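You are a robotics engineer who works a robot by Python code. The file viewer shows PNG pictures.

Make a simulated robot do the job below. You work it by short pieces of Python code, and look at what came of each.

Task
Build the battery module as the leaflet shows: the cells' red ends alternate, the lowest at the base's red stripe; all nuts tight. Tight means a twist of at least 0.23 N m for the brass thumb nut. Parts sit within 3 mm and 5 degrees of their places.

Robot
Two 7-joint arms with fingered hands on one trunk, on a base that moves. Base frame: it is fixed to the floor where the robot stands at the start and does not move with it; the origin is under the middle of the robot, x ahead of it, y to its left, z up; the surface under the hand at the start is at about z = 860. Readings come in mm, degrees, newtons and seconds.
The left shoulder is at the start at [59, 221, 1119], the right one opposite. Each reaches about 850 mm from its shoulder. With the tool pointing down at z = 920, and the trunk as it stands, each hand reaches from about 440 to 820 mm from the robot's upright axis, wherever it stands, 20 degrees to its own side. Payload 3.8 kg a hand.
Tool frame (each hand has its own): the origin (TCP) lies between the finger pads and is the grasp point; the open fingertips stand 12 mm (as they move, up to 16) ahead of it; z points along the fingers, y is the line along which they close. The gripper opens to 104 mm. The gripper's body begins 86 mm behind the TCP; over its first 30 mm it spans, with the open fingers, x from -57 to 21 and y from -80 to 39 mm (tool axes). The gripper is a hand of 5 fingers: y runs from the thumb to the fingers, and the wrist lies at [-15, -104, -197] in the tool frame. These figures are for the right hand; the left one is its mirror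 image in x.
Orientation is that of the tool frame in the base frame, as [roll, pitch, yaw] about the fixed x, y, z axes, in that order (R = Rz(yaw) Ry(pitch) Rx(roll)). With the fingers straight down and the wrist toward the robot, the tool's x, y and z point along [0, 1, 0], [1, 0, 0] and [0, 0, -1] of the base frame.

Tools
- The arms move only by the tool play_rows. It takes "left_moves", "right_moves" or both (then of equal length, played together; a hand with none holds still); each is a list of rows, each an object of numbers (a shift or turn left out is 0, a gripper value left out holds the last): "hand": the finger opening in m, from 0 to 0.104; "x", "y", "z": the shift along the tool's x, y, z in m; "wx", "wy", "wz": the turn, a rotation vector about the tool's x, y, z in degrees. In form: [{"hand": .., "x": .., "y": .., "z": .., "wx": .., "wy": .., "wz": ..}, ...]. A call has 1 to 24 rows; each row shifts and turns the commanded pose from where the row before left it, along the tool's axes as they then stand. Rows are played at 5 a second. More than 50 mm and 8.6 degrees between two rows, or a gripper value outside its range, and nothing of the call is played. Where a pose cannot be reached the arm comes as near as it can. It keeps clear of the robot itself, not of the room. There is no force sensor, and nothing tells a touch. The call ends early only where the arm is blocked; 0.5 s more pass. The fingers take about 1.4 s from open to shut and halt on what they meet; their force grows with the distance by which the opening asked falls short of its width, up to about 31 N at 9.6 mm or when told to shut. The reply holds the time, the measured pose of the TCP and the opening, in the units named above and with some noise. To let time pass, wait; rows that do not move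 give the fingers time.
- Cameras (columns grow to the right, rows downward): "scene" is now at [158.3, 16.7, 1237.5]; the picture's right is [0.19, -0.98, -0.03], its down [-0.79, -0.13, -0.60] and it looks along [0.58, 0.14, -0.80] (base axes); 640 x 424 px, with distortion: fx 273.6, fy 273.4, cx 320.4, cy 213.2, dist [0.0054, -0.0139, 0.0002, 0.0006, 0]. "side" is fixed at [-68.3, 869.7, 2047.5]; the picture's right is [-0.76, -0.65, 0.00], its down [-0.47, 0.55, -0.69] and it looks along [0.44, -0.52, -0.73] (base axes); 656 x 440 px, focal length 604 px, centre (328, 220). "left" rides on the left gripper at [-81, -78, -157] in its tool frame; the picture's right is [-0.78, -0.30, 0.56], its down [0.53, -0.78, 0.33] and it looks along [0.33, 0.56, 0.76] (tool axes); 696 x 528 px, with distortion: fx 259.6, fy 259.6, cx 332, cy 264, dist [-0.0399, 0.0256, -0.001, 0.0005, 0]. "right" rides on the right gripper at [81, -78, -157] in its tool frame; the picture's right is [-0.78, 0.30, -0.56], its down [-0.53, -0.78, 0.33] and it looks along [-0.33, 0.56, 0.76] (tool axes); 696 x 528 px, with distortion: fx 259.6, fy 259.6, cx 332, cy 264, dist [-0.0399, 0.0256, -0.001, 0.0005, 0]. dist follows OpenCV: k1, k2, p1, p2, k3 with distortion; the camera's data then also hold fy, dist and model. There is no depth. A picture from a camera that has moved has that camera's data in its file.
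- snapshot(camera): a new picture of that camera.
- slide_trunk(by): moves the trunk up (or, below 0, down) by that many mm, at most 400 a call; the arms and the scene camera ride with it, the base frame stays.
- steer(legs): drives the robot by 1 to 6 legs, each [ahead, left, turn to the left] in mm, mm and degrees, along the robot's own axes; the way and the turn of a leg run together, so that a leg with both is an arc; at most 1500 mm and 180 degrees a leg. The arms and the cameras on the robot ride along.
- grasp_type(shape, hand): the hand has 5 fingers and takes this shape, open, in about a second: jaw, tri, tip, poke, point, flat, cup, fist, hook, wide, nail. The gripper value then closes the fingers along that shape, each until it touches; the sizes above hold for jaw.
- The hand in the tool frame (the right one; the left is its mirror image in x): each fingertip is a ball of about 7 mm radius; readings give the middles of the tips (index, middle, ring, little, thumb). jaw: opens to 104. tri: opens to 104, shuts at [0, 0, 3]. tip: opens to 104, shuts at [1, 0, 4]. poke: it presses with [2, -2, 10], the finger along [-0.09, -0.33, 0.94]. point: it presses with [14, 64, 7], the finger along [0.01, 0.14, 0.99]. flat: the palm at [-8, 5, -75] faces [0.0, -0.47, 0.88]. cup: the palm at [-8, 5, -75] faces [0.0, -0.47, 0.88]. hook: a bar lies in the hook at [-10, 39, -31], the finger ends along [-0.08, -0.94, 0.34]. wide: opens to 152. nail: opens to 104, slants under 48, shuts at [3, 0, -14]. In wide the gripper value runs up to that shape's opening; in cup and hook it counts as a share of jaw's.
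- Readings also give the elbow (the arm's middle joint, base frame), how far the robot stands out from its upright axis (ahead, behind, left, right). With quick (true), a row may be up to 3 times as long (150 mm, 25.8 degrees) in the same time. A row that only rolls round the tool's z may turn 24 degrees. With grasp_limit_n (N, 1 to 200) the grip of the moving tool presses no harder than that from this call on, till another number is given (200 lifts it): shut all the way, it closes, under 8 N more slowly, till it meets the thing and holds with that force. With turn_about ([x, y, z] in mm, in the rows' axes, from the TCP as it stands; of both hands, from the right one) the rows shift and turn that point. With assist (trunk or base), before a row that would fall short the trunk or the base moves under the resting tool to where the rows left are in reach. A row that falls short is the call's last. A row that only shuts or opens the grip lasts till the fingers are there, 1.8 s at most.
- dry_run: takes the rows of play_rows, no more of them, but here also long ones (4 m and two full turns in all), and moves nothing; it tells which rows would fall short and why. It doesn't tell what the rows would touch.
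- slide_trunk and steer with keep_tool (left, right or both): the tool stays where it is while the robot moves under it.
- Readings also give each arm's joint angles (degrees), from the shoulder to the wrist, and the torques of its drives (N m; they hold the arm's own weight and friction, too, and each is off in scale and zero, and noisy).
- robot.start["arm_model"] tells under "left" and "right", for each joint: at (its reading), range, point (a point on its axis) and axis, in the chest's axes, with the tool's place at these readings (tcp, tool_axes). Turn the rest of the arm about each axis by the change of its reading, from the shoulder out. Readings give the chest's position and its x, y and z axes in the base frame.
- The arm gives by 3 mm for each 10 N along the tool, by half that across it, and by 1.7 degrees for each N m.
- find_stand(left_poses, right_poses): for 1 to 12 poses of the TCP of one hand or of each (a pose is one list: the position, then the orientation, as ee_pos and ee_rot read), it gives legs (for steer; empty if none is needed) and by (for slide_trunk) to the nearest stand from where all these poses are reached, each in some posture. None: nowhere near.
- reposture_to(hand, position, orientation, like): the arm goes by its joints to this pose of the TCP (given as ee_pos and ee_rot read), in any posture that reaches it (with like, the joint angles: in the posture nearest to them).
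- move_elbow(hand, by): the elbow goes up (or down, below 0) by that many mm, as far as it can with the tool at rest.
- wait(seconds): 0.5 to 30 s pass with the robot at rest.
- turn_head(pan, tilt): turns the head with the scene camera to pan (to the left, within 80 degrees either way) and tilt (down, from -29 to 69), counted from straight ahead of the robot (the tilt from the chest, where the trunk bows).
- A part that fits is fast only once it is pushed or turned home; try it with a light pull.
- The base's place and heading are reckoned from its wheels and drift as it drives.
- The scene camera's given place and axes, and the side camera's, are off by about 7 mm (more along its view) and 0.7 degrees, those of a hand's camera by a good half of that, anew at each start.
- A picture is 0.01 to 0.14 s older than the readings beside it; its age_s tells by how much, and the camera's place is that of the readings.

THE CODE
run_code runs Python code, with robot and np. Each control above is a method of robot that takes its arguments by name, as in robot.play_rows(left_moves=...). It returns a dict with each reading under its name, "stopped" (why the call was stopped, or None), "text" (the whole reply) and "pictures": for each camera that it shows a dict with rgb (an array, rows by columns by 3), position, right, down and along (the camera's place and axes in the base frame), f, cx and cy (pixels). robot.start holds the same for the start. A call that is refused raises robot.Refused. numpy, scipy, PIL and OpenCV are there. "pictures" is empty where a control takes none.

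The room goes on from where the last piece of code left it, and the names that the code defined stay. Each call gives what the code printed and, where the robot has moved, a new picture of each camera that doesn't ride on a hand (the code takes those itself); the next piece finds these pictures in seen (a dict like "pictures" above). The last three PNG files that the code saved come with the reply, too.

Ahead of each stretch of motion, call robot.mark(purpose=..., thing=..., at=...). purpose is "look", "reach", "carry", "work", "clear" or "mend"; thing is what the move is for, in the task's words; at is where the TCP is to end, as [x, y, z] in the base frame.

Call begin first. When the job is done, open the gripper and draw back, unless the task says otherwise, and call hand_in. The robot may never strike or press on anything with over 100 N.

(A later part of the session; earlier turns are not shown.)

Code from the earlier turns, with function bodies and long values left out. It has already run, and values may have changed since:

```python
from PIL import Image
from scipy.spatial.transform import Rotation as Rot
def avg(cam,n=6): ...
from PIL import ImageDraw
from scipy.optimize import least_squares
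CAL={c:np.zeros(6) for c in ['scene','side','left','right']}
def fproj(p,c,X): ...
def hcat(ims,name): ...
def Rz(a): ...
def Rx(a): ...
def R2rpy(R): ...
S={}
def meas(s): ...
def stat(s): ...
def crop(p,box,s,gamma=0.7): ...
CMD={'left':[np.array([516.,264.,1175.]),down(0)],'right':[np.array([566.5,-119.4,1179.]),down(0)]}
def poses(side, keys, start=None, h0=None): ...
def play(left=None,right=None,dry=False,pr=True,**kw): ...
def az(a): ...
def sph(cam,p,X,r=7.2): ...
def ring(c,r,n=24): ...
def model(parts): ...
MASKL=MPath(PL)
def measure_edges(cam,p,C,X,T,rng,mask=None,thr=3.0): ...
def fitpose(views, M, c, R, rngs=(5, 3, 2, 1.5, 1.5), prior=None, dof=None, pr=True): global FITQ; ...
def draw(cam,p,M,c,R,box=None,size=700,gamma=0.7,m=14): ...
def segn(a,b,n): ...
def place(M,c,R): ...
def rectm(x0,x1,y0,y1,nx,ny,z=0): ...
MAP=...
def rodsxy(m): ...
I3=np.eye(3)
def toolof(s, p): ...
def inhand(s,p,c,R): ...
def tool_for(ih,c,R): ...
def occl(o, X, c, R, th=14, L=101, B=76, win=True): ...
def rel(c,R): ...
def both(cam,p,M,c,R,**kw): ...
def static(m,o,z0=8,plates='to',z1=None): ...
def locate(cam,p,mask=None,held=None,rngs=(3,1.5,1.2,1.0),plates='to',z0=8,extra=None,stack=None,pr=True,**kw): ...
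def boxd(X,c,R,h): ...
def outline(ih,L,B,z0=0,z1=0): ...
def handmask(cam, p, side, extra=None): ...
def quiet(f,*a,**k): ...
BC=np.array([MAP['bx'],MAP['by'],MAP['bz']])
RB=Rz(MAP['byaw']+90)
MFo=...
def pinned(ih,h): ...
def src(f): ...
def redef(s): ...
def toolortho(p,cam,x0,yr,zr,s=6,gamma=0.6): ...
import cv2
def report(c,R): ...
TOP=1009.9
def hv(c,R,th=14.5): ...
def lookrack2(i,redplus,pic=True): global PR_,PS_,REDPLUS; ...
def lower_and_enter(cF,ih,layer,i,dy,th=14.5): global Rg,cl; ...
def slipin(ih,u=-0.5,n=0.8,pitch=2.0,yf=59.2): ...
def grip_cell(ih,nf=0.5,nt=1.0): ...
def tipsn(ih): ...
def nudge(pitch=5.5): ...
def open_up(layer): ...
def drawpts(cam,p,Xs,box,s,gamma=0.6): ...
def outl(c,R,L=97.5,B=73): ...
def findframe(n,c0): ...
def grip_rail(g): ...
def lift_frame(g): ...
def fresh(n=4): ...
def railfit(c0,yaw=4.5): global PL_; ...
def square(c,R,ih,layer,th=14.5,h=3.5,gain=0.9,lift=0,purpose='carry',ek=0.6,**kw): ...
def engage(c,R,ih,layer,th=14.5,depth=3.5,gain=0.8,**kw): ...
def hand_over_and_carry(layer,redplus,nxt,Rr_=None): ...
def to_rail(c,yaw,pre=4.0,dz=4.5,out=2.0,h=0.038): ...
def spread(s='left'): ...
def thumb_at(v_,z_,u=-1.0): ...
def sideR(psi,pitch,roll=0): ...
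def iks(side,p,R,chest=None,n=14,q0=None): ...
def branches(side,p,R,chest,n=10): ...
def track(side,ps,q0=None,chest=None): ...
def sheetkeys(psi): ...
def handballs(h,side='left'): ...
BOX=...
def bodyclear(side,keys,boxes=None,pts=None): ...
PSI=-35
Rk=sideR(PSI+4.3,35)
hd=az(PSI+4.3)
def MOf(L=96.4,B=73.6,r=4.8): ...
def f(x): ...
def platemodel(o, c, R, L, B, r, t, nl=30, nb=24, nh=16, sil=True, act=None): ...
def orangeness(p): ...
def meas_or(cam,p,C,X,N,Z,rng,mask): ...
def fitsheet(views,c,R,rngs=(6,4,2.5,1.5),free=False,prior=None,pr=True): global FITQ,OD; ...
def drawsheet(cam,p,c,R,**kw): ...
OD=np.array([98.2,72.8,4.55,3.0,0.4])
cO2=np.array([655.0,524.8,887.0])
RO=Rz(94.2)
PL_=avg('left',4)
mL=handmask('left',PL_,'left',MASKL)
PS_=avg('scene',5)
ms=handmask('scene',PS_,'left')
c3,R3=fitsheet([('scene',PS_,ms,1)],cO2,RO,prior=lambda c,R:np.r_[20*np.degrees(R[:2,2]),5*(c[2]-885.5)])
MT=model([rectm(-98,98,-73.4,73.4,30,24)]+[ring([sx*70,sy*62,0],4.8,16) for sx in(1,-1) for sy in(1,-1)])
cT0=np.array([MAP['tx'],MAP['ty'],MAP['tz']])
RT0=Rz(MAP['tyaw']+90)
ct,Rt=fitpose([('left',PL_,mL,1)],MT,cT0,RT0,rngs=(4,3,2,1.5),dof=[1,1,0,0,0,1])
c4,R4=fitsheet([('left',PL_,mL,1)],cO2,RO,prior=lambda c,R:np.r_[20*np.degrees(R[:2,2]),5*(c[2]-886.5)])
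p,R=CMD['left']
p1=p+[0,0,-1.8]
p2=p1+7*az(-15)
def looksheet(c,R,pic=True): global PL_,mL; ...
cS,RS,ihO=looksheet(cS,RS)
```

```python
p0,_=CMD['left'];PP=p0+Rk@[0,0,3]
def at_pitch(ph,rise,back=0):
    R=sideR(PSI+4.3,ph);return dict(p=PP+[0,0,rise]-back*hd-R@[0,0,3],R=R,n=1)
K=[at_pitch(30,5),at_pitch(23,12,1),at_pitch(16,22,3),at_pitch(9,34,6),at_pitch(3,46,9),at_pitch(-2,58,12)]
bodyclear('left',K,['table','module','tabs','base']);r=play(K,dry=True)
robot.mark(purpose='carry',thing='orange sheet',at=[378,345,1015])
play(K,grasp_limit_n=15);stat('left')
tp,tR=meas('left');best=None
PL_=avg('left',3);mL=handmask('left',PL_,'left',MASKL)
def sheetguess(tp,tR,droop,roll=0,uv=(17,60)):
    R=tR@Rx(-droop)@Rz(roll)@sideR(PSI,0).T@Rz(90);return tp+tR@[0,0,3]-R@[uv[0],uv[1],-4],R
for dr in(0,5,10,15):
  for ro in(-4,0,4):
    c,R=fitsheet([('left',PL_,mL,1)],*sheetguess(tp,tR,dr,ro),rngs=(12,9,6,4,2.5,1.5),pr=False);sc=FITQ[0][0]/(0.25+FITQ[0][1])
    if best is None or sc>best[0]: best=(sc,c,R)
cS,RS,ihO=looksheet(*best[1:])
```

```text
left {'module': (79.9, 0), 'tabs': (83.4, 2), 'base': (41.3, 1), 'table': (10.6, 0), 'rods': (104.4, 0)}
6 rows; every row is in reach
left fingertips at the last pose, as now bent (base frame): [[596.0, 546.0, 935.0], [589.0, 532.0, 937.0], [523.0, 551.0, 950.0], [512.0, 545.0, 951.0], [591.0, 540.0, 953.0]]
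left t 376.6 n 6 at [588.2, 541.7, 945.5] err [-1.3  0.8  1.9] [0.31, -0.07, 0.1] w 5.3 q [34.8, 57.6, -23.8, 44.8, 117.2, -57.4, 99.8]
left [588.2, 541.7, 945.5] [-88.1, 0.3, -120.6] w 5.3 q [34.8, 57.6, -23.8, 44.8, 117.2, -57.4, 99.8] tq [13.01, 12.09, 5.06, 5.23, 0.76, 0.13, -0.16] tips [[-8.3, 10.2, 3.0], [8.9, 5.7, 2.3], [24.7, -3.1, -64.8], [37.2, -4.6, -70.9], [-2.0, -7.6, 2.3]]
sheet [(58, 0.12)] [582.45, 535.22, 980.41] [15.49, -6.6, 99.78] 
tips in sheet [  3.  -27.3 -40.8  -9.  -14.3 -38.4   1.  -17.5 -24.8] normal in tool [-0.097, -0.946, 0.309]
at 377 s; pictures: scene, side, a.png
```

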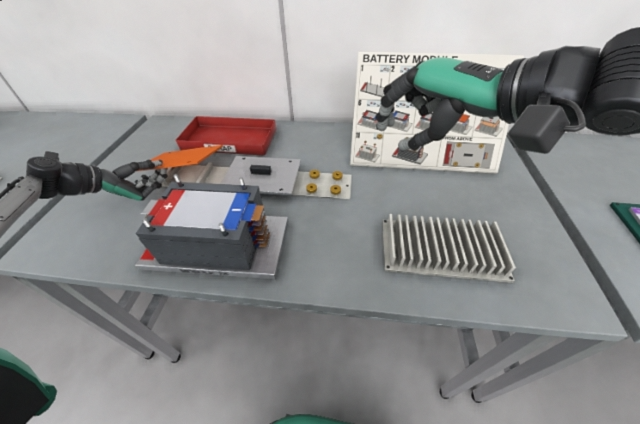

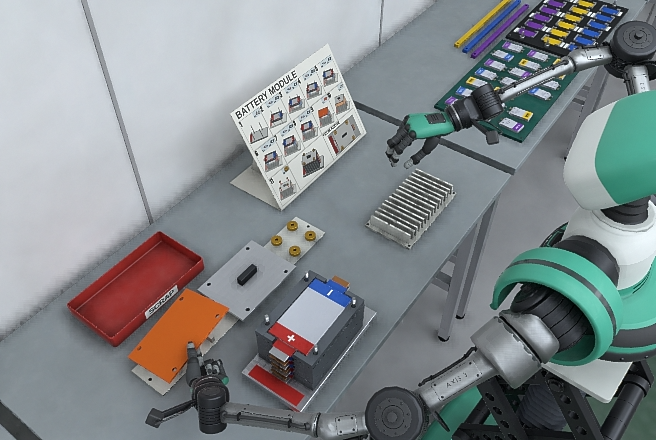

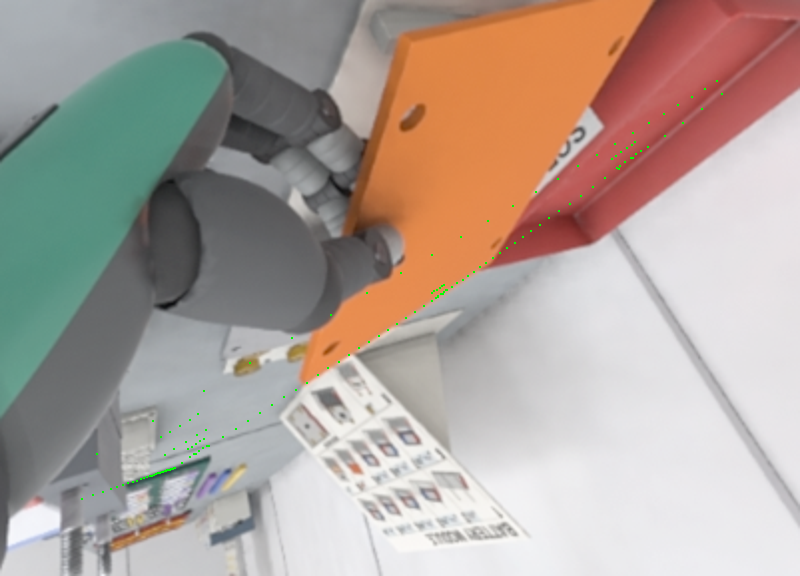

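```python
def orangeness(p):
    if 'or' not in p:
        a=cv2.GaussianBlur(p['rgb'].astype(np.float32),(0,0),0.4);p['or']=np.minimum(2.0*(a[...,1]-a[...,2]),1.3*(a[...,0]-a[...,1])).astype(np.float32)/(a[...,0]+a[...,2]+20)
    return p['or']
PL_=avg('left',4);PS_=avg('scene',4);PD_=avg('side',4);mL=handmask('left',PL_,'left',MASKL);ms=handmask('scene',PS_,'left')
def silscore(views,c,R):
    sc=0
    for cam,p,m,wt in views:
        P_=c+np.array([[OD[0],OD[1],0],[-OD[0],OD[1],0],[-OD[0],-OD[1],0],[OD[0],-OD[1],0]])@R.T;P_=np.vstack([P_[i]+(P_[(i+1)%4]-P_[i])*t for i in range(4) for t in np.linspace(0,1,6)[:-1]])
        if 'om' not in p: p['om']=(orangeness(p)>0.2)
        im=np.zeros(p['om'].shape,np.uint8);cv2.fillPoly(im,[np.clip(np.round(fproj(p,p.get('C',CAL[cam]),P_)*8),-9999,19999).astype(np.int32)],1,shift=3);v=m.m==0 if m is not None else True
        sc+=wt*((im>0)&p['om']&v).sum()/max(1,(((im>0)|p['om'])&v).sum())
    return sc
from scipy.optimize import minimize
def sheetsearch(views,c,R,piv):
    def pose(x): dR=Rot.from_rotvec(np.radians(x[3:])).as_matrix();return piv+dR@(c-piv)+x[:3],dR@R
    best=min((minimize(lambda x:-silscore(views,*pose(x))+2e-5*(x[:3]**2).sum(),x0,method='Nelder-Mead',options=dict(maxfev=350,initial_simplex=x0+np.vstack([np.zeros(6),np.diag([3,3,3,6,6,5.])]))) for x0 in(np.zeros(6),np.array([0,0,0,-8,-8,0.]))),key=lambda s:s.fun)
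    print('iou',-best.fun,best.x.round(1));return pose(best.x)
tp,tR=meas('left');vs=[('left',PL_,mL,1),('scene',PS_,ms,1)]
c,R=sheetsearch(vs,*sheetguess(tp,tR,0),tp+tR@[0,0,3])
cS,RS=fitsheet(vs,c,R,rngs=(5,3,2,1.5));ihO=inhand('left',PL_,cS,RS);print('tips in sheet',((np.array(S['left_fingertips'])[[0,1,4]]-ihO[0])@ihO[1]).ravel(),'normal in tool',ihO[1][:,2].round(3).tolist(),rel(cS,RS))
hcat([drawsheet('left',PL_,cS,RS,size=700,m=40),drawsheet('scene',PS_,cS,RS,size=700,m=25)],'a.png')
```

```text
Traceback (most recent call last):
  File "code172", line 17, in sheetsearch
    best=min((minimize(lambda x:-silscore(views,*pose(x))+2e-5*(x[:3]**2).sum(),x0,method='Nelder-Mead',options=dict(maxfev=350,initial_simplex=x0+np.vstack([np.zeros(6),np.diag([3,3,3,6,6,5.])]))) for x0 in(np.zeros(6),np.array([0,0,0,-8,-8,0.]))),key=lambda s:s.fun)
  File "code172", line 17, in <genexpr>
    best=min((minimize(lambda x:-silscore(views,*pose(x))+2e-5*(x[:3]**2).sum(),x0,method='Nelder-Mead',options=dict(maxfev=350,initial_simplex=x0+np.vstack([np.zeros(6),np.diag([3,3,3,6,6,5.])]))) for x0 in(np.zeros(6),np.array([0,0,0,-8,-8,0.]))),key=lambda s:s.fun)
              ~~~~~~~~^^^^^^^^^^^^^^^^^^^^^^^^^^^^^^^^^^^^^^^^^^^^^^^^^^^^^^^^^^^^^^^^^^^^^^^^^^^^^^^^^^^^^^^^^^^^^^^^^^^^^^^^^^^^^^^^^^^^^^^^^^^^^^^^^^^^^^^^^^^^^^^^^^^^^^^^^^^^^^^^^^^^^^^^^^^^^^^
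  File "code172", line 17, in <lambda>
    best=min((minimize(lambda x:-silscore(views,*pose(x))+2e-5*(x[:3]**2).sum(),x0,method='Nelder-Mead',options=dict(maxfev=350,initial_simplex=x0+np.vstack([np.zeros(6),np.diag([3,3,3,6,6,5.])]))) for x0 in(np.zeros(6),np.array([0,0,0,-8,-8,0.]))),key=lambda s:s.fun)
                                 ~~~~~~~~^^^^^^^^^^^^^^^^
  File "code172", line 12, in silscore
    sc+=wt*((im>0)&p['om']&v).sum()/max(1,(((im>0)|p['om'])&v).sum())
            ~~~~~~~~~~~~~~^~
ValueError: operands could not be broadcast together with shapes (424,640) (528,696)
at 377 s; pictures: none, as the robot has not moved
```

```python
def silscore(views,c,R):
    sc=0
    for cam,p,m,wt in views:
        P_=c+np.array([[OD[0],OD[1],0],[-OD[0],OD[1],0],[-OD[0],-OD[1],0],[OD[0],-OD[1],0]])@R.T;P_=np.vstack([P_[i]+(P_[(i+1)%4]-P_[i])*t for i in range(4) for t in np.linspace(0,1,6)[:-1]])
        if 'om' not in p: p['om']=(orangeness(p)>0.2)
        h,w=p['om'].shape;im=np.zeros((h,w),np.uint8);cv2.fillPoly(im,[np.clip(np.round(fproj(p,p.get('C',CAL[cam]),P_)*8),-9999,19999).astype(np.int32)],1,shift=3);v=m.m[:h,:w]==0
        sc+=wt*((im>0)&p['om']&v).sum()/max(1,(((im>0)|p['om'])&v).sum())
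    return sc
c,R=sheetsearch(vs,*sheetguess(tp,tR,0),tp+tR@[0,0,3])
cS,RS=fitsheet(vs,c,R,rngs=(5,3,2,1.5));ihO=inhand('left',PL_,cS,RS);print('tips in sheet',((np.array(S['left_fingertips'])[[0,1,4]]-ihO[0])@ihO[1]).ravel(),'normal in tool',ihO[1][:,2].round(3).tolist(),rel(cS,RS))
hcat([drawsheet('left',PL_,cS,RS,size=700,m=40),drawsheet('scene',PS_,cS,RS,size=700,m=25)],'a.png')
```

```text
iou 1.648560435657161 [ -0.5   0.7  -8.3 -11.2  15.   -1.2]
sheet [(102, 0.34), (85, 0.47)] [651.4, 527.75, 932.23] [16.28, 10.11, 96.54] 
tips in sheet [23.6 52.4 -8.6  9.9 63.7 -9.8 16.3 61.9  6. ] normal in tool [-0.312, -0.938, 0.154] ([214.4, 192.6, 53.53], [-11.75, 15.05, -0.89])
at 377 s; pictures: a.png
```

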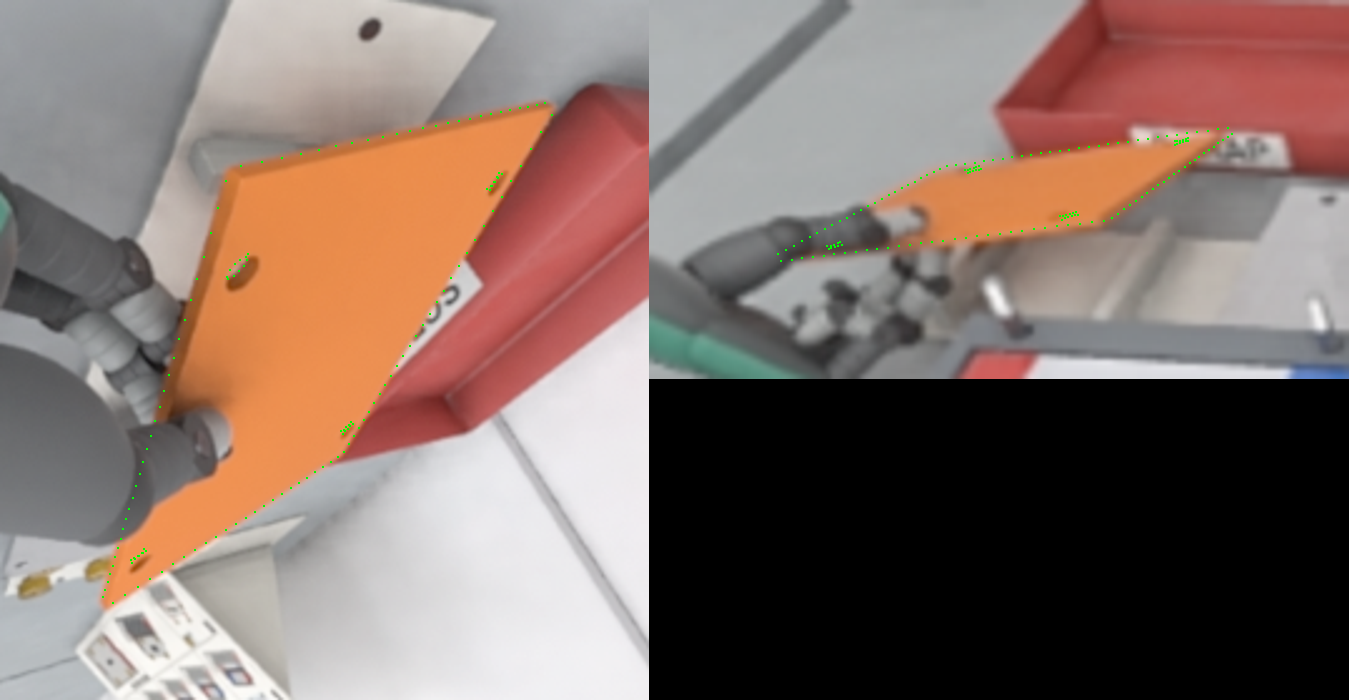

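```python
def sheet_target(tilt,zn):
    # far side lower by tilt; the near holes' underside at height zn above the rod tips, far holes over their rods
    R=RB@Rx(tilt);far=np.r_[(BC+RB@[0,-62,0])[:2],0]-R@[0,-62,-1.5];c=far.copy();c[2]=TOP+zn-(R@[0,62,-3])[2];return c,R
B=handballs(0.004)
for tilt in(0,4,8,12):
    for zn in np.arange(10,-15,-0.5):
        c,R=sheet_target(tilt,zn);p,Rt=tool_for(ihO,c,R);X=p+B[:,:3]@Rt.T;d=(boxd(X,BOX['module'][0],RB,np.array(BOX['module'][2]))-B[:,3])
        if d.min()<0: break
    drod=min((boxd(X,q+[0,0,65.6],I3,np.array([4,4,65.6]))-B[:,3]).min() for q in rodsxy(MAP))
    print('tilt',tilt,'near holes stop at',zn,'far holes',round(zn-124*np.sin(np.radians(tilt)),1),'ball',B[d.argmin()].round(),'rods',round(drod,1),'tool',p.round(),R2rpy(Rt).round())
c,R=sheet_target(6,22);p,Rt=tool_for(ihO,c,R);c2,R2=sheet_target(6,0);p2,_=tool_for(ihO,c2,R2)
p0,R0_=CMD['left'];Rl=tool_for(ihO,cS,Rz(96.5)@Rx(3))[1]
K=[dict(p=p0+[-12,0,105],R=Rl,n=6),dict(p=p,R=Rt,via=[480,470,1100],n=14),dict(p=p2,n=2)]
r=play(K,dry=True);T=track('left',poses('left',K));print([(t[0].round().astype(int).tolist(),round(t[1],1)) for t in T[::4]+T[-1:]])
bodyclear('left',K[:2]);bodyclear('left',K[:2],['module','tabs','plate','handle'],pts=outline(ihO,98,73,-3,0))
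```

```text
tilt 0 near holes stop at 10.0 far holes 10.0 ball [ -9.  34. -30.  10.] rods 8.3 tool [ 373.  346. 1021.] [ -81.   18. -119.]
tilt 4 near holes stop at 10.0 far holes 1.4 ball [ -9.  34. -30.  10.] rods 10.0 tool [ 373.  346. 1021.] [ -84.   16. -120.]
tilt 8 near holes stop at 10.0 far holes -7.3 ball [ -9.  34. -30.  10.] rods 10.6 tool [ 374.  346. 1021.] [ -87.   13. -121.]
tilt 12 near holes stop at 9.0 far holes -16.8 ball [ -9.  34. -30.  10.] rods 10.9 tool [ 376.  346. 1020.] [ -91.   11. -121.]
22 rows; every row is in reach
left fingertips at the last pose, as now bent (base frame): [[382.0, 353.0, 1003.0], [372.0, 338.0, 1004.0], [305.0, 358.0, 1004.0], [294.0, 351.0, 1002.0], [374.0, 346.0, 1019.0]]
[([31, 60, -21, 50, 117, -55, 101], np.float64(0.0)), ([16, 68, -9, 68, 118, -45, 103], np.float64(0.0)), ([-18, 69, 23, 89, 110, -41, 114], np.float64(0.0)), ([-33, 56, 40, 109, 95, -45, 126], np.float64(0.0)), ([-37, 39, 44, 126, 82, -52, 132], np.float64(0.0)), ([-38, 20, 41, 137, 72, -58, 126], np.float64(0.0)), ([-36, 17, 40, 135, 71, -58, 124], np.float64(0.0))]
left {'module': (10.2, 19), 'tabs': (33.9, 17), 'base': (63.4, 0), 'plate': (138.3, 0), 'handle': (202.7, 0), 'table': (58.3, 0), 'sheet': (33.0, 0), 'pad': (45.1, 0), 'rods': (-7.6, 18)}
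left {'module': (37.6, 19), 'tabs': (46.1, 19), 'plate': (61.7, 0), 'handle': (104.9, 0), 'rods': (10.2, 19)}
at 377 s; pictures: scene, side
```

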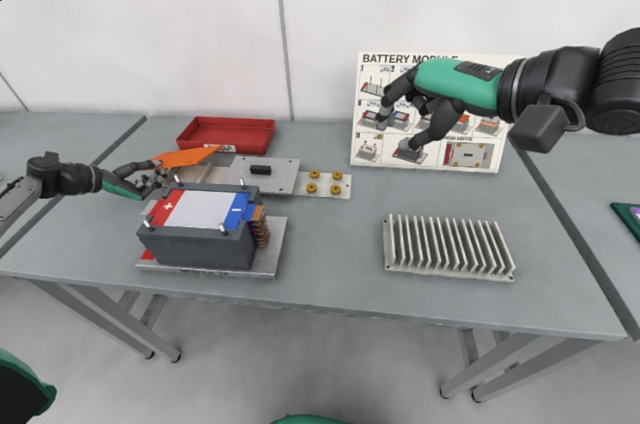

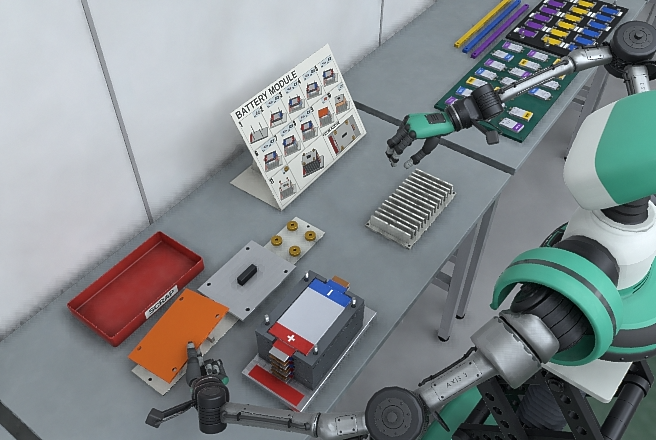

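```python
a=toolortho(PL_,'left',-16,(-40,70),(-90,20),7);b=toolortho(PL_,'left',1,(-40,70),(-90,20),7)
hcat([a,b],'a.png')
def overlay_balls(cam,p,B,box,s):
    tp,tR=meas('left');im=crop(p,box,s,0.7);d=ImageDraw.Draw(im)
    for b in B:
        for a in (sph(cam,p,tp+tR@b[:3],b[3])-box[:2]+.5)*s: d.ellipse([a[0]-.7,a[1]-.7,a[0]+.7,a[1]+.7],fill=(255,255,0))
    return im
B=handballs(0.004);Bs=B[[0,3,7,11,12,15,19,23]]
hcat([overlay_balls('left',PL_,Bs,(220,190,370,330),5),overlay_balls('scene',PS_,Bs,(105,150,185,210),10)],'b.png')
```

```text
at 377 s; pictures: a.png, b.png
```

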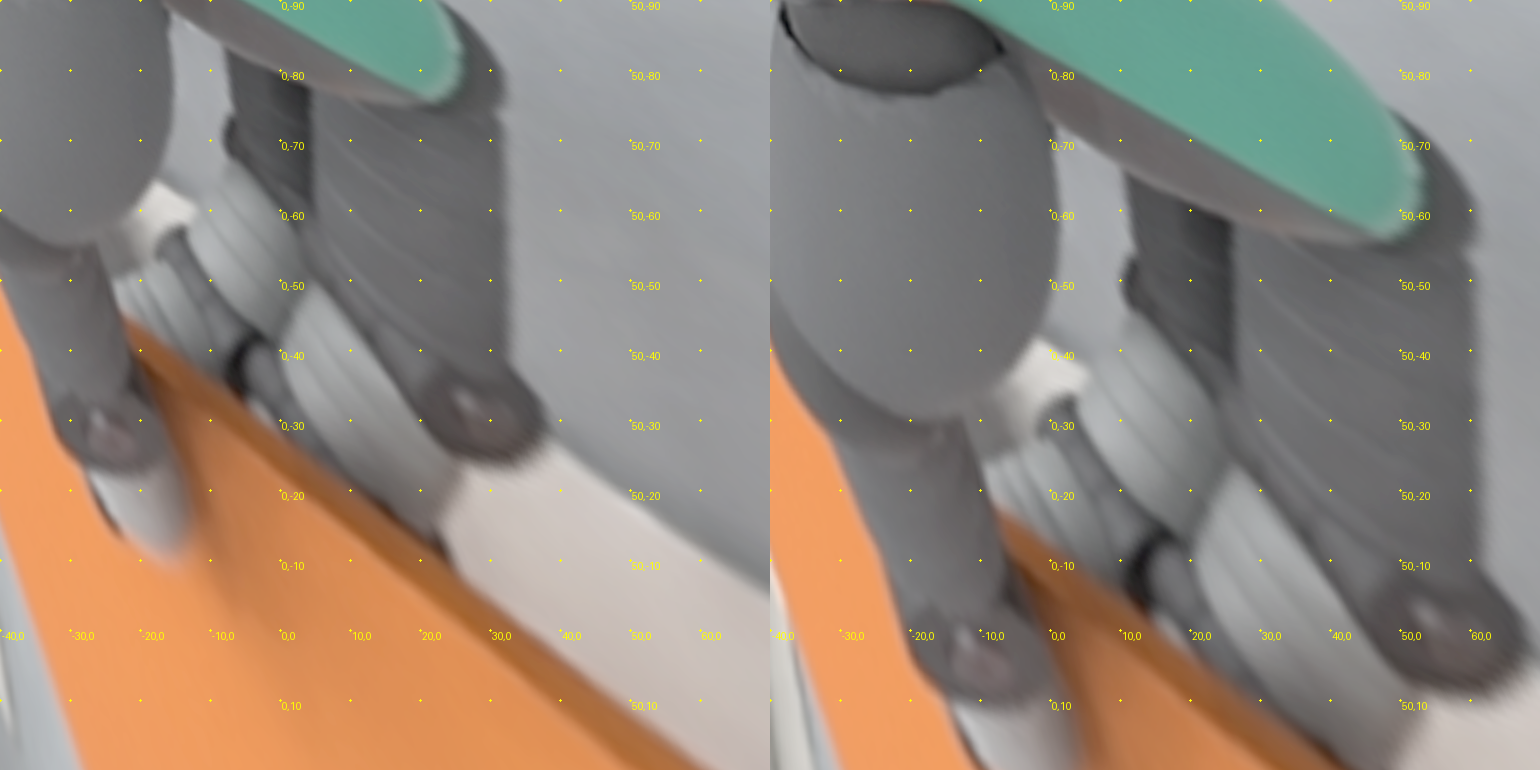

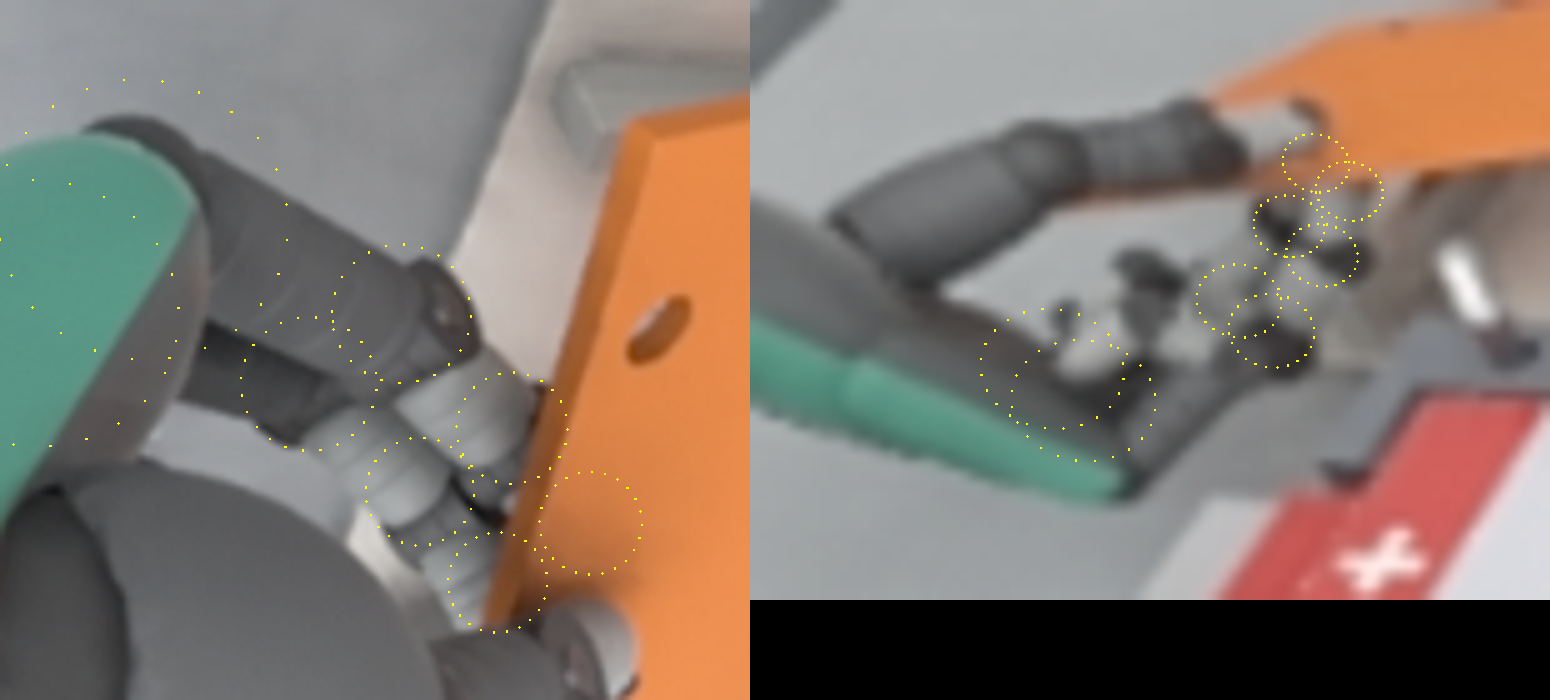

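```python
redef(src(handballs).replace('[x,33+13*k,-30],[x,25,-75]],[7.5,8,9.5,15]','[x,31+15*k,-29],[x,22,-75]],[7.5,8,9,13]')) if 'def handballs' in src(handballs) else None
B=handballs(0.004)
def tipped(p,R,c,Rs_,a):
    dR=Rot.from_rotvec(Rs_[:,0]*np.radians(a)).as_matrix();piv=p+R@[0,0,3];return piv+dR@(p-piv),dR@R
for a in(0,10,20,28,35):
    for zn in np.arange(15,-15,-0.5):
        c,R=sheet_target(6,zn);p,Rt=tipped(*tool_for(ihO,c,R),c,R,a);X=p+B[:,:3]@Rt.T;d=(boxd(X,BOX['module'][0],RB,np.array(BOX['module'][2]))-B[:,3])
        if d.min()<0: break
    drod=min((boxd(X,q+[0,0,65.6],I3,np.array([4,4,65.6]))-B[:,3]).min() for q in rodsxy(MAP))
    print('tip',a,'near holes stop at',zn,'ball',B[d.argmin()].round(),'rods',round(drod,1),'z axis',Rt[:,2].round(2),[ (x[1].round().astype(int).tolist(),round(x[0])) for x in iks('left',p,Rt,n=0,q0=[-36,17,40,135,71,-58,124])])
c,R=sheet_target(6,13+9);p,Rt=tool_for(ihO,c,R)
p0,R0_=CMD['left'];Rl=tool_for(ihO,cS,Rz(96.3)@Rx(5))[1]
K=[dict(p=p0+[-14,0,110],R=Rl,n=6),dict(p=p+[0,0,30],R=Rt,via=[490,470,1105],n=14),dict(p=p,n=3)]
r=play(K,dry=True);bodyclear('left',K,['module','tabs']);bodyclear('left',K,['module','tabs','plate','handle'],pts=outline(ihO,98,73,-3,0))
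```

```text
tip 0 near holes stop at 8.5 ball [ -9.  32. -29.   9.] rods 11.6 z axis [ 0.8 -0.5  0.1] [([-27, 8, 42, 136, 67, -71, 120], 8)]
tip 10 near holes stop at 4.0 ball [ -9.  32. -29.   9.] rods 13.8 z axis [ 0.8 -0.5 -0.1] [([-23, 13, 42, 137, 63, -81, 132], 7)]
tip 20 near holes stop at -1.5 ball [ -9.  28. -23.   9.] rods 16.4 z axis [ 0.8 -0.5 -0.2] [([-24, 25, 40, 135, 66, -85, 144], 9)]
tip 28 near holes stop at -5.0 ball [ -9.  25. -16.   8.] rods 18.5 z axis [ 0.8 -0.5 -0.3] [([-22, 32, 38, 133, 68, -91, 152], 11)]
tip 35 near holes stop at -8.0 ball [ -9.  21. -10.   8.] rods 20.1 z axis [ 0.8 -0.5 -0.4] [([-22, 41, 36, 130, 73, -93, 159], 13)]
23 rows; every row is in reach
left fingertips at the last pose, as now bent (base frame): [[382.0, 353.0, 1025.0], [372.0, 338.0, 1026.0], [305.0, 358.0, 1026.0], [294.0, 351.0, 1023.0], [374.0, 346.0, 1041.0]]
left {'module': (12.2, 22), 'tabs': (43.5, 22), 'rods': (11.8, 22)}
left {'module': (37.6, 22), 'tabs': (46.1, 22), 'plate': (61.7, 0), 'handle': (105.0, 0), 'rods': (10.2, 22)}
at 377 s; pictures: scene, side
```

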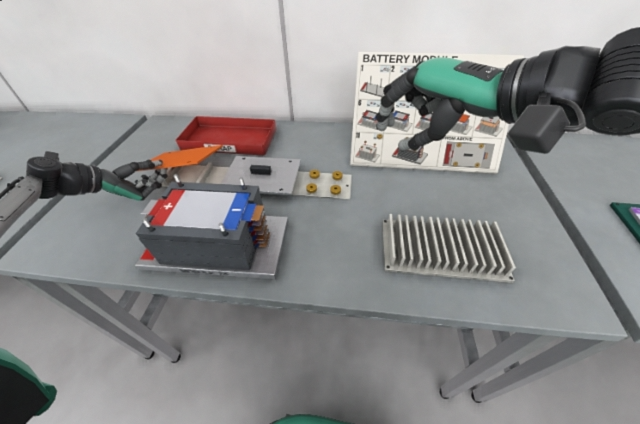

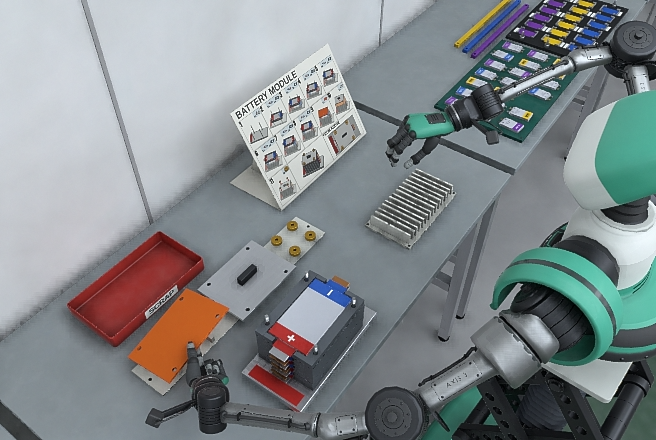

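```python
K=[dict(p=p0+[-14,0,110],R=Rl,n=6),dict(p=p+[0,0,32],R=Rt,via=[490,470,1105],n=14),dict(p=p+[0,0,10],n=2)]
play(K);stat('left')
def look2(ih,search=True,pic=True,free=False):
    global PL_,PS_,mL,ms,vs
    PL_=avg('left',3);PS_=avg('scene',3);mL=handmask('left',PL_,'left',MASKL);ms=handmask('scene',PS_,'left');tp,tR=toolof('left',PL_)
    c,R=ih if isinstance(ih,list) else (tp+tR@ih[0],tR@ih[1]);vs=[('left',PL_,mL,1),('scene',PS_,ms,1)]
    if search: c,R=quiet(sheetsearch,vs,c,R,tp+tR@[0,0,3])
    locate('scene',PS_,ms,(c,R),stack=101.5,z0=108,plates='t',th=3,win=False,pr=True)
    c,R=fitsheet(vs,c,R,rngs=(5,3,2,1.5));ih=inhand('left',PL_,c,R);print('tips in sheet',((np.array(S['left_fingertips'])[[0,1,4]]-ih[0])@ih[1]).ravel(),'normal in tool',ih[1][:,2].round(3).tolist(),rel(c,R));hv(c,R,3.0)
    if pic: hcat([drawsheet('left',PL_,c,R,size=700,m=40),drawsheet('scene',PS_,c,R,size=800,m=25)],'a.png')
    return c,R,ih
cS,RS,ihO=look2(ihO)
Image.fromarray(PL_['rgb']).resize((1044,792),Image.BICUBIC).save('b.png')
```

```text
left t 381.7 n 22 at [373.6, 345.0, 1042.5] err [-0.1 -1.  -0.4] [0.33, -0.48, -0.23] w 3.7 q [66.3, 121.6, -99.2, 138.5, 160.5, -0.6, 75.4]
left [373.6, 345.0, 1042.5] [-85.5, 15.2, -120.3] w 3.7 q [66.3, 121.6, -99.2, 138.5, 160.5, -0.6, 75.4] tq [1.58, 4.84, 5.29, 3.12, -0.27, 0.11, -0.1] tips [[-8.3, 10.2, 3.0], [9.4, 6.7, 3.7], [24.7, -3.1, -64.8], [37.2, -4.6, -70.9], [0.5, -6.8, 2.7]]
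loc scene 101 0.21 [-0.03, 0.1, -0.02, -0.02, 0.0, -0.01]
sheet [(64, 0.27), (127, 0.87)] [436.0, 337.74, 1034.57] [7.75, -6.18, 97.43] 
tips in sheet [ 22.1  50.6 -10.    7.6  61.3 -11.1  14.4  61.7   3.6] normal in tool [-0.257, -0.935, 0.244] ([-1.0, 2.58, 155.86], [5.22, 8.42, 1.86])
FL [-4.0, 4.61, 20.93] FR [-0.6, 5.83, 5.86] NL [-2.28, -0.13, 37.56] NR [1.12, 1.09, 22.49]
at 382 s; pictures: scene, side, a.png, b.png
```

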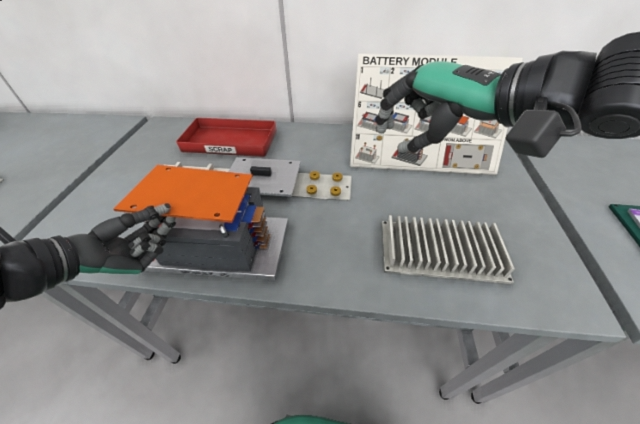

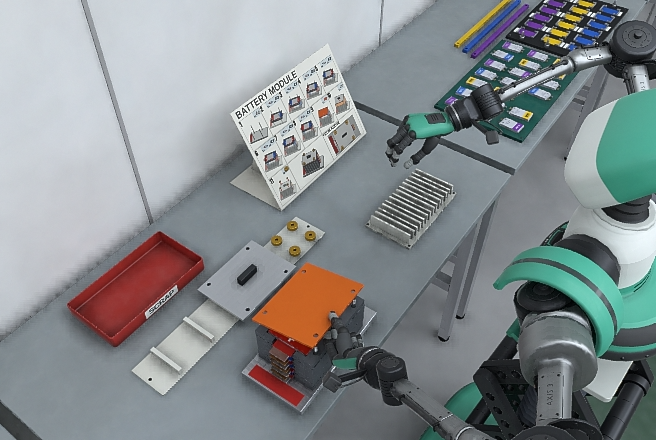

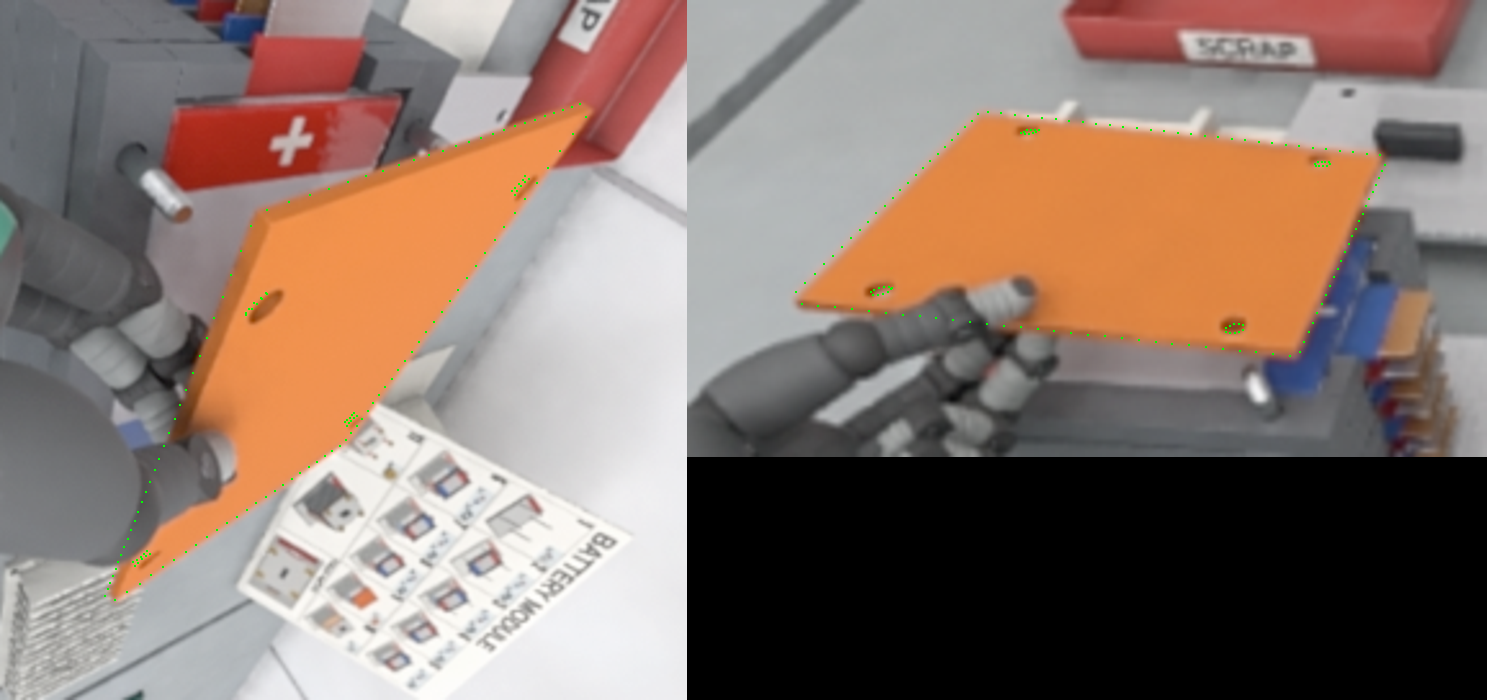

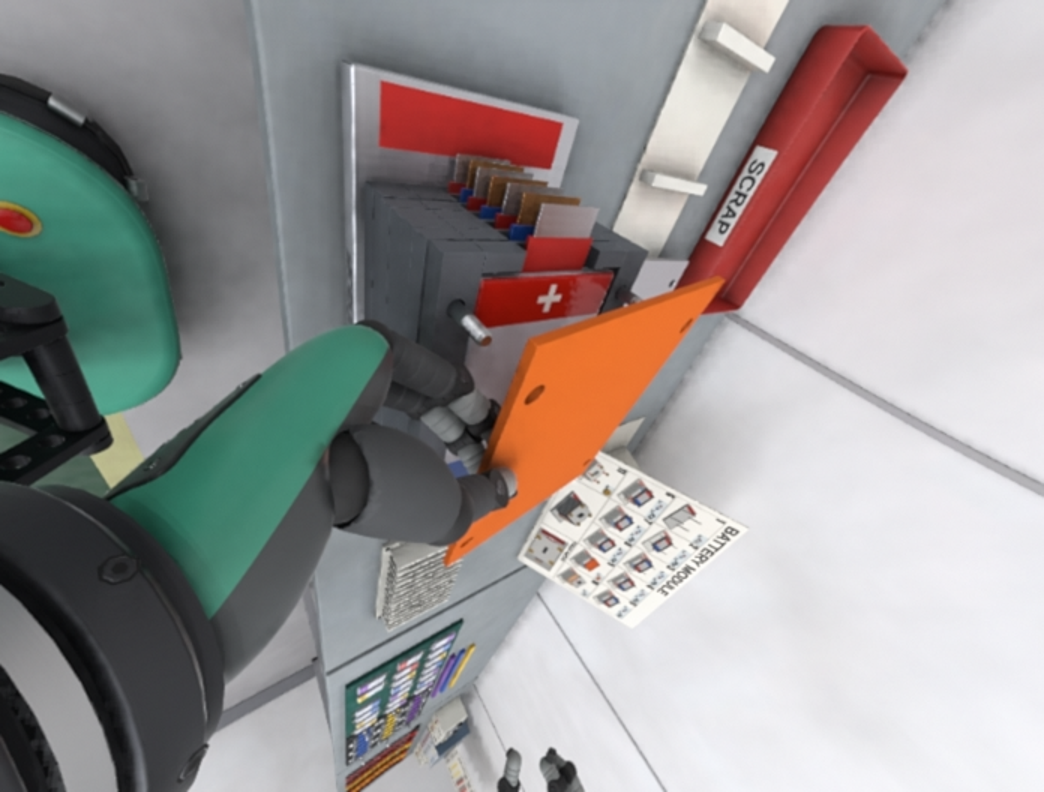

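```python
print(CAL.keys())
cP7,RP7=BC+[0.45,-0.2,101.5],Rz(-0.15)@RB
def locate2(cam,p,mask,held,sig=(3,0.3),rngs=(5,3,2,1.5,1.2),plates='t',th=3,pr=True,top7=True):
    X,T=static(MAP,p['position'],z0=108,z1=127,plates=plates)
    v=~occl(p['position'],X,BC+[0,0,101.5],RB,th=101,win=False)
    X,T=X[v],T[v]
    if top7:
        k=(np.abs(MFo[0][:,1])>72)|(np.abs(MFo[0][:,0])>96);X,T=model([(X,T),place((MFo[0][k],MFo[1][k]),cP7,RP7)])
    if held: v=~occl(p['position'],X,*held,th=th,L=104,B=79,win=False);X,T=X[v],T[v]
    E=np.zeros(6);sg=np.array([sig[0]]*3+[sig[1]]*3)
    for rng in rngs:
        ok,uv,nr=measure_edges(cam,p,CAL[cam]+E,X,T,rng,mask)
        for it in range(2):
            g=lambda e:((fproj(p,CAL[cam]+e,X[ok])-uv[ok])*nr[ok]).sum(1)
            w=1/np.sqrt(1+(g(E)/(0.4*rng))**2)
            E=least_squares(lambda e:np.r_[w*g(e),0.8*e/sg],E,method='lm').x
    p['C']=CAL[cam]+E;p['vis']=(X[ok],T[ok])
    if pr: print('loc',cam,ok.sum(),np.median(np.abs(g(E))).round(2),E.round(2).tolist())
def topmodel(o,c,R,L,B,r,t,cam,act=None):
    ol=(o-c)@R;ps=[];fl=[]
    for i,(a,b,n) in enumerate([([-L+3,B],[L-3,B],[0,1]),([-L+3,-B],[L-3,-B],[0,-1]),([L,-B+3],[L,B-3],[1,0]),([-L,-B+3],[-L,B-3],[-1,0])]):
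        facing=((ol[:2]-a)@n>0) if act is None else act[i];fl.append(facing)
        if not facing or cam=='left': ps.append(segn(a+[0],b+[0],22))
        if facing: ps.append(segn(a+[-t],b+[-t],22 if cam=='left' else 10))
    ps+=[ring([sx*70,sy*62,0],r,16) for sx in(1,-1) for sy in(1,-1)]
    return model(ps),fl
TD=np.array([97.5,73,4.9,3.0])
def fittop(views,c,R,dims,rngs=(2.5,1.5,1.2,1),free=False,prior=None,pr=True):
    global FITQ
    dims=np.array(dims,float)
    for rng in rngs:
        D=[]
        for cam,p,mask,wt in views:
            M,fl=topmodel(p['position'],c,R,*dims,cam);C=p.get('C',CAL[cam]);ok,uv,nr=measure_edges(cam,p,C,*place(M,c,R),rng,mask);D.append((cam,p,C,M,fl,ok,uv,nr,wt))
        def g(x,each=False):
            R2=Rot.from_rotvec(np.radians(x[3:6])).as_matrix()@R;r=[]
            for cam,p,C,M,fl,ok,uv,nr,wt in D:
                if free: M=topmodel(p['position'],c,R,*(dims+x[6:]),cam,fl)[0]
                r.append((1 if each else wt)*((fproj(p,C,c+x[:3]+M[0][ok]@R2.T)-uv[ok])*nr[ok]).sum(1))
            return r if each else np.concatenate(r+[1e-3*x]+([prior(c+x[:3],R2)] if prior else []))
        x=least_squares(g,np.zeros(10 if free else 6),loss='cauchy',f_scale=max(0.3,rng/5)).x
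        FITQ=[(len(r),float(np.median(np.abs(r)).round(2))) for r in g(x,True)]
        c=c+x[:3];R=Rot.from_rotvec(np.radians(x[3:6])).as_matrix()@R
        if free: dims=dims+x[6:]
    if pr: print('top fit',FITQ,rel(c,R),dims.round(2).tolist() if free else '')
    return (c,R,dims) if free else (c,R)
def drawtop(cam,p,c,R,dims,**kw): return both(cam,p,topmodel(p['position'],c,R,*dims,cam)[0],c,R,**kw)
PL_=avg('left',5);PS_=avg('scene',5);PD_=avg('side',8);mL=handmask('left',PL_,'left',MASKL);ms=handmask('scene',PS_,'left');md=handmask('side',PD_,'left')
locate2('left',PL_,mL,(cS,RS));locate2('scene',PS_,ms,(cS,RS),sig=(0.8,0.08));locate2('side',PD_,md,(cS,RS),sig=(1.5,0.1),rngs=(3,2,1.5,1.2))
vs=[('left',PL_,mL,1),('scene',PS_,ms,1),('side',PD_,md,1)]
c,R=fitsheet(vs[:2],cS,RS,rngs=(4,3,2,1.5))
c,R=fittop(vs,c,R,TD);c,R,dims=fittop(vs,c,R,TD,rngs=(1.5,1.2,1,1),free=True);hv(c,R,dims[3])
hcat([drawtop('left',PL_,c,R,dims,size=900,box=(200,20,520,400)),drawtop('scene',PS_,c,R,dims,size=800,box=(105,150,310,285))],'a.png');drawtop('side',PD_,c,R,dims,size=800,box=(225,245,385,420)).save('b.png')
```

```text
dict_keys(['scene', 'side', 'left', 'right'])
loc left 190 0.17 [-2.88, -0.25, -1.55, 0.31, 0.32, 0.1]
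loc scene 167 0.17 [-0.05, 0.05, 0.12, -0.02, 0.0, -0.01]
loc side 262 0.16 [0.57, -0.12, -0.56, -0.01, -0.03, -0.02]
sheet [(69, 0.58), (124, 0.44)] [436.06, 338.04, 1032.93] [7.8, -5.7, 97.91] 
top fit [(109, 0.23), (120, 0.23), (123, 0.16)] ([-0.38, 3.99, 154.84], [5.15, 8.05, 2.27]) 
top fit [(127, 0.17), (121, 0.21), (124, 0.15)] ([-0.35, 4.07, 154.89], [5.14, 8.06, 2.33]) [97.46, 72.93, 4.93, 4.33]
FL [-4.14, 6.62, 18.92] FR [0.45, 7.98, 4.08] NL [-2.39, 0.92, 34.76] NR [2.21, 2.28, 19.92]
at 382 s; pictures: a.png, b.png
```

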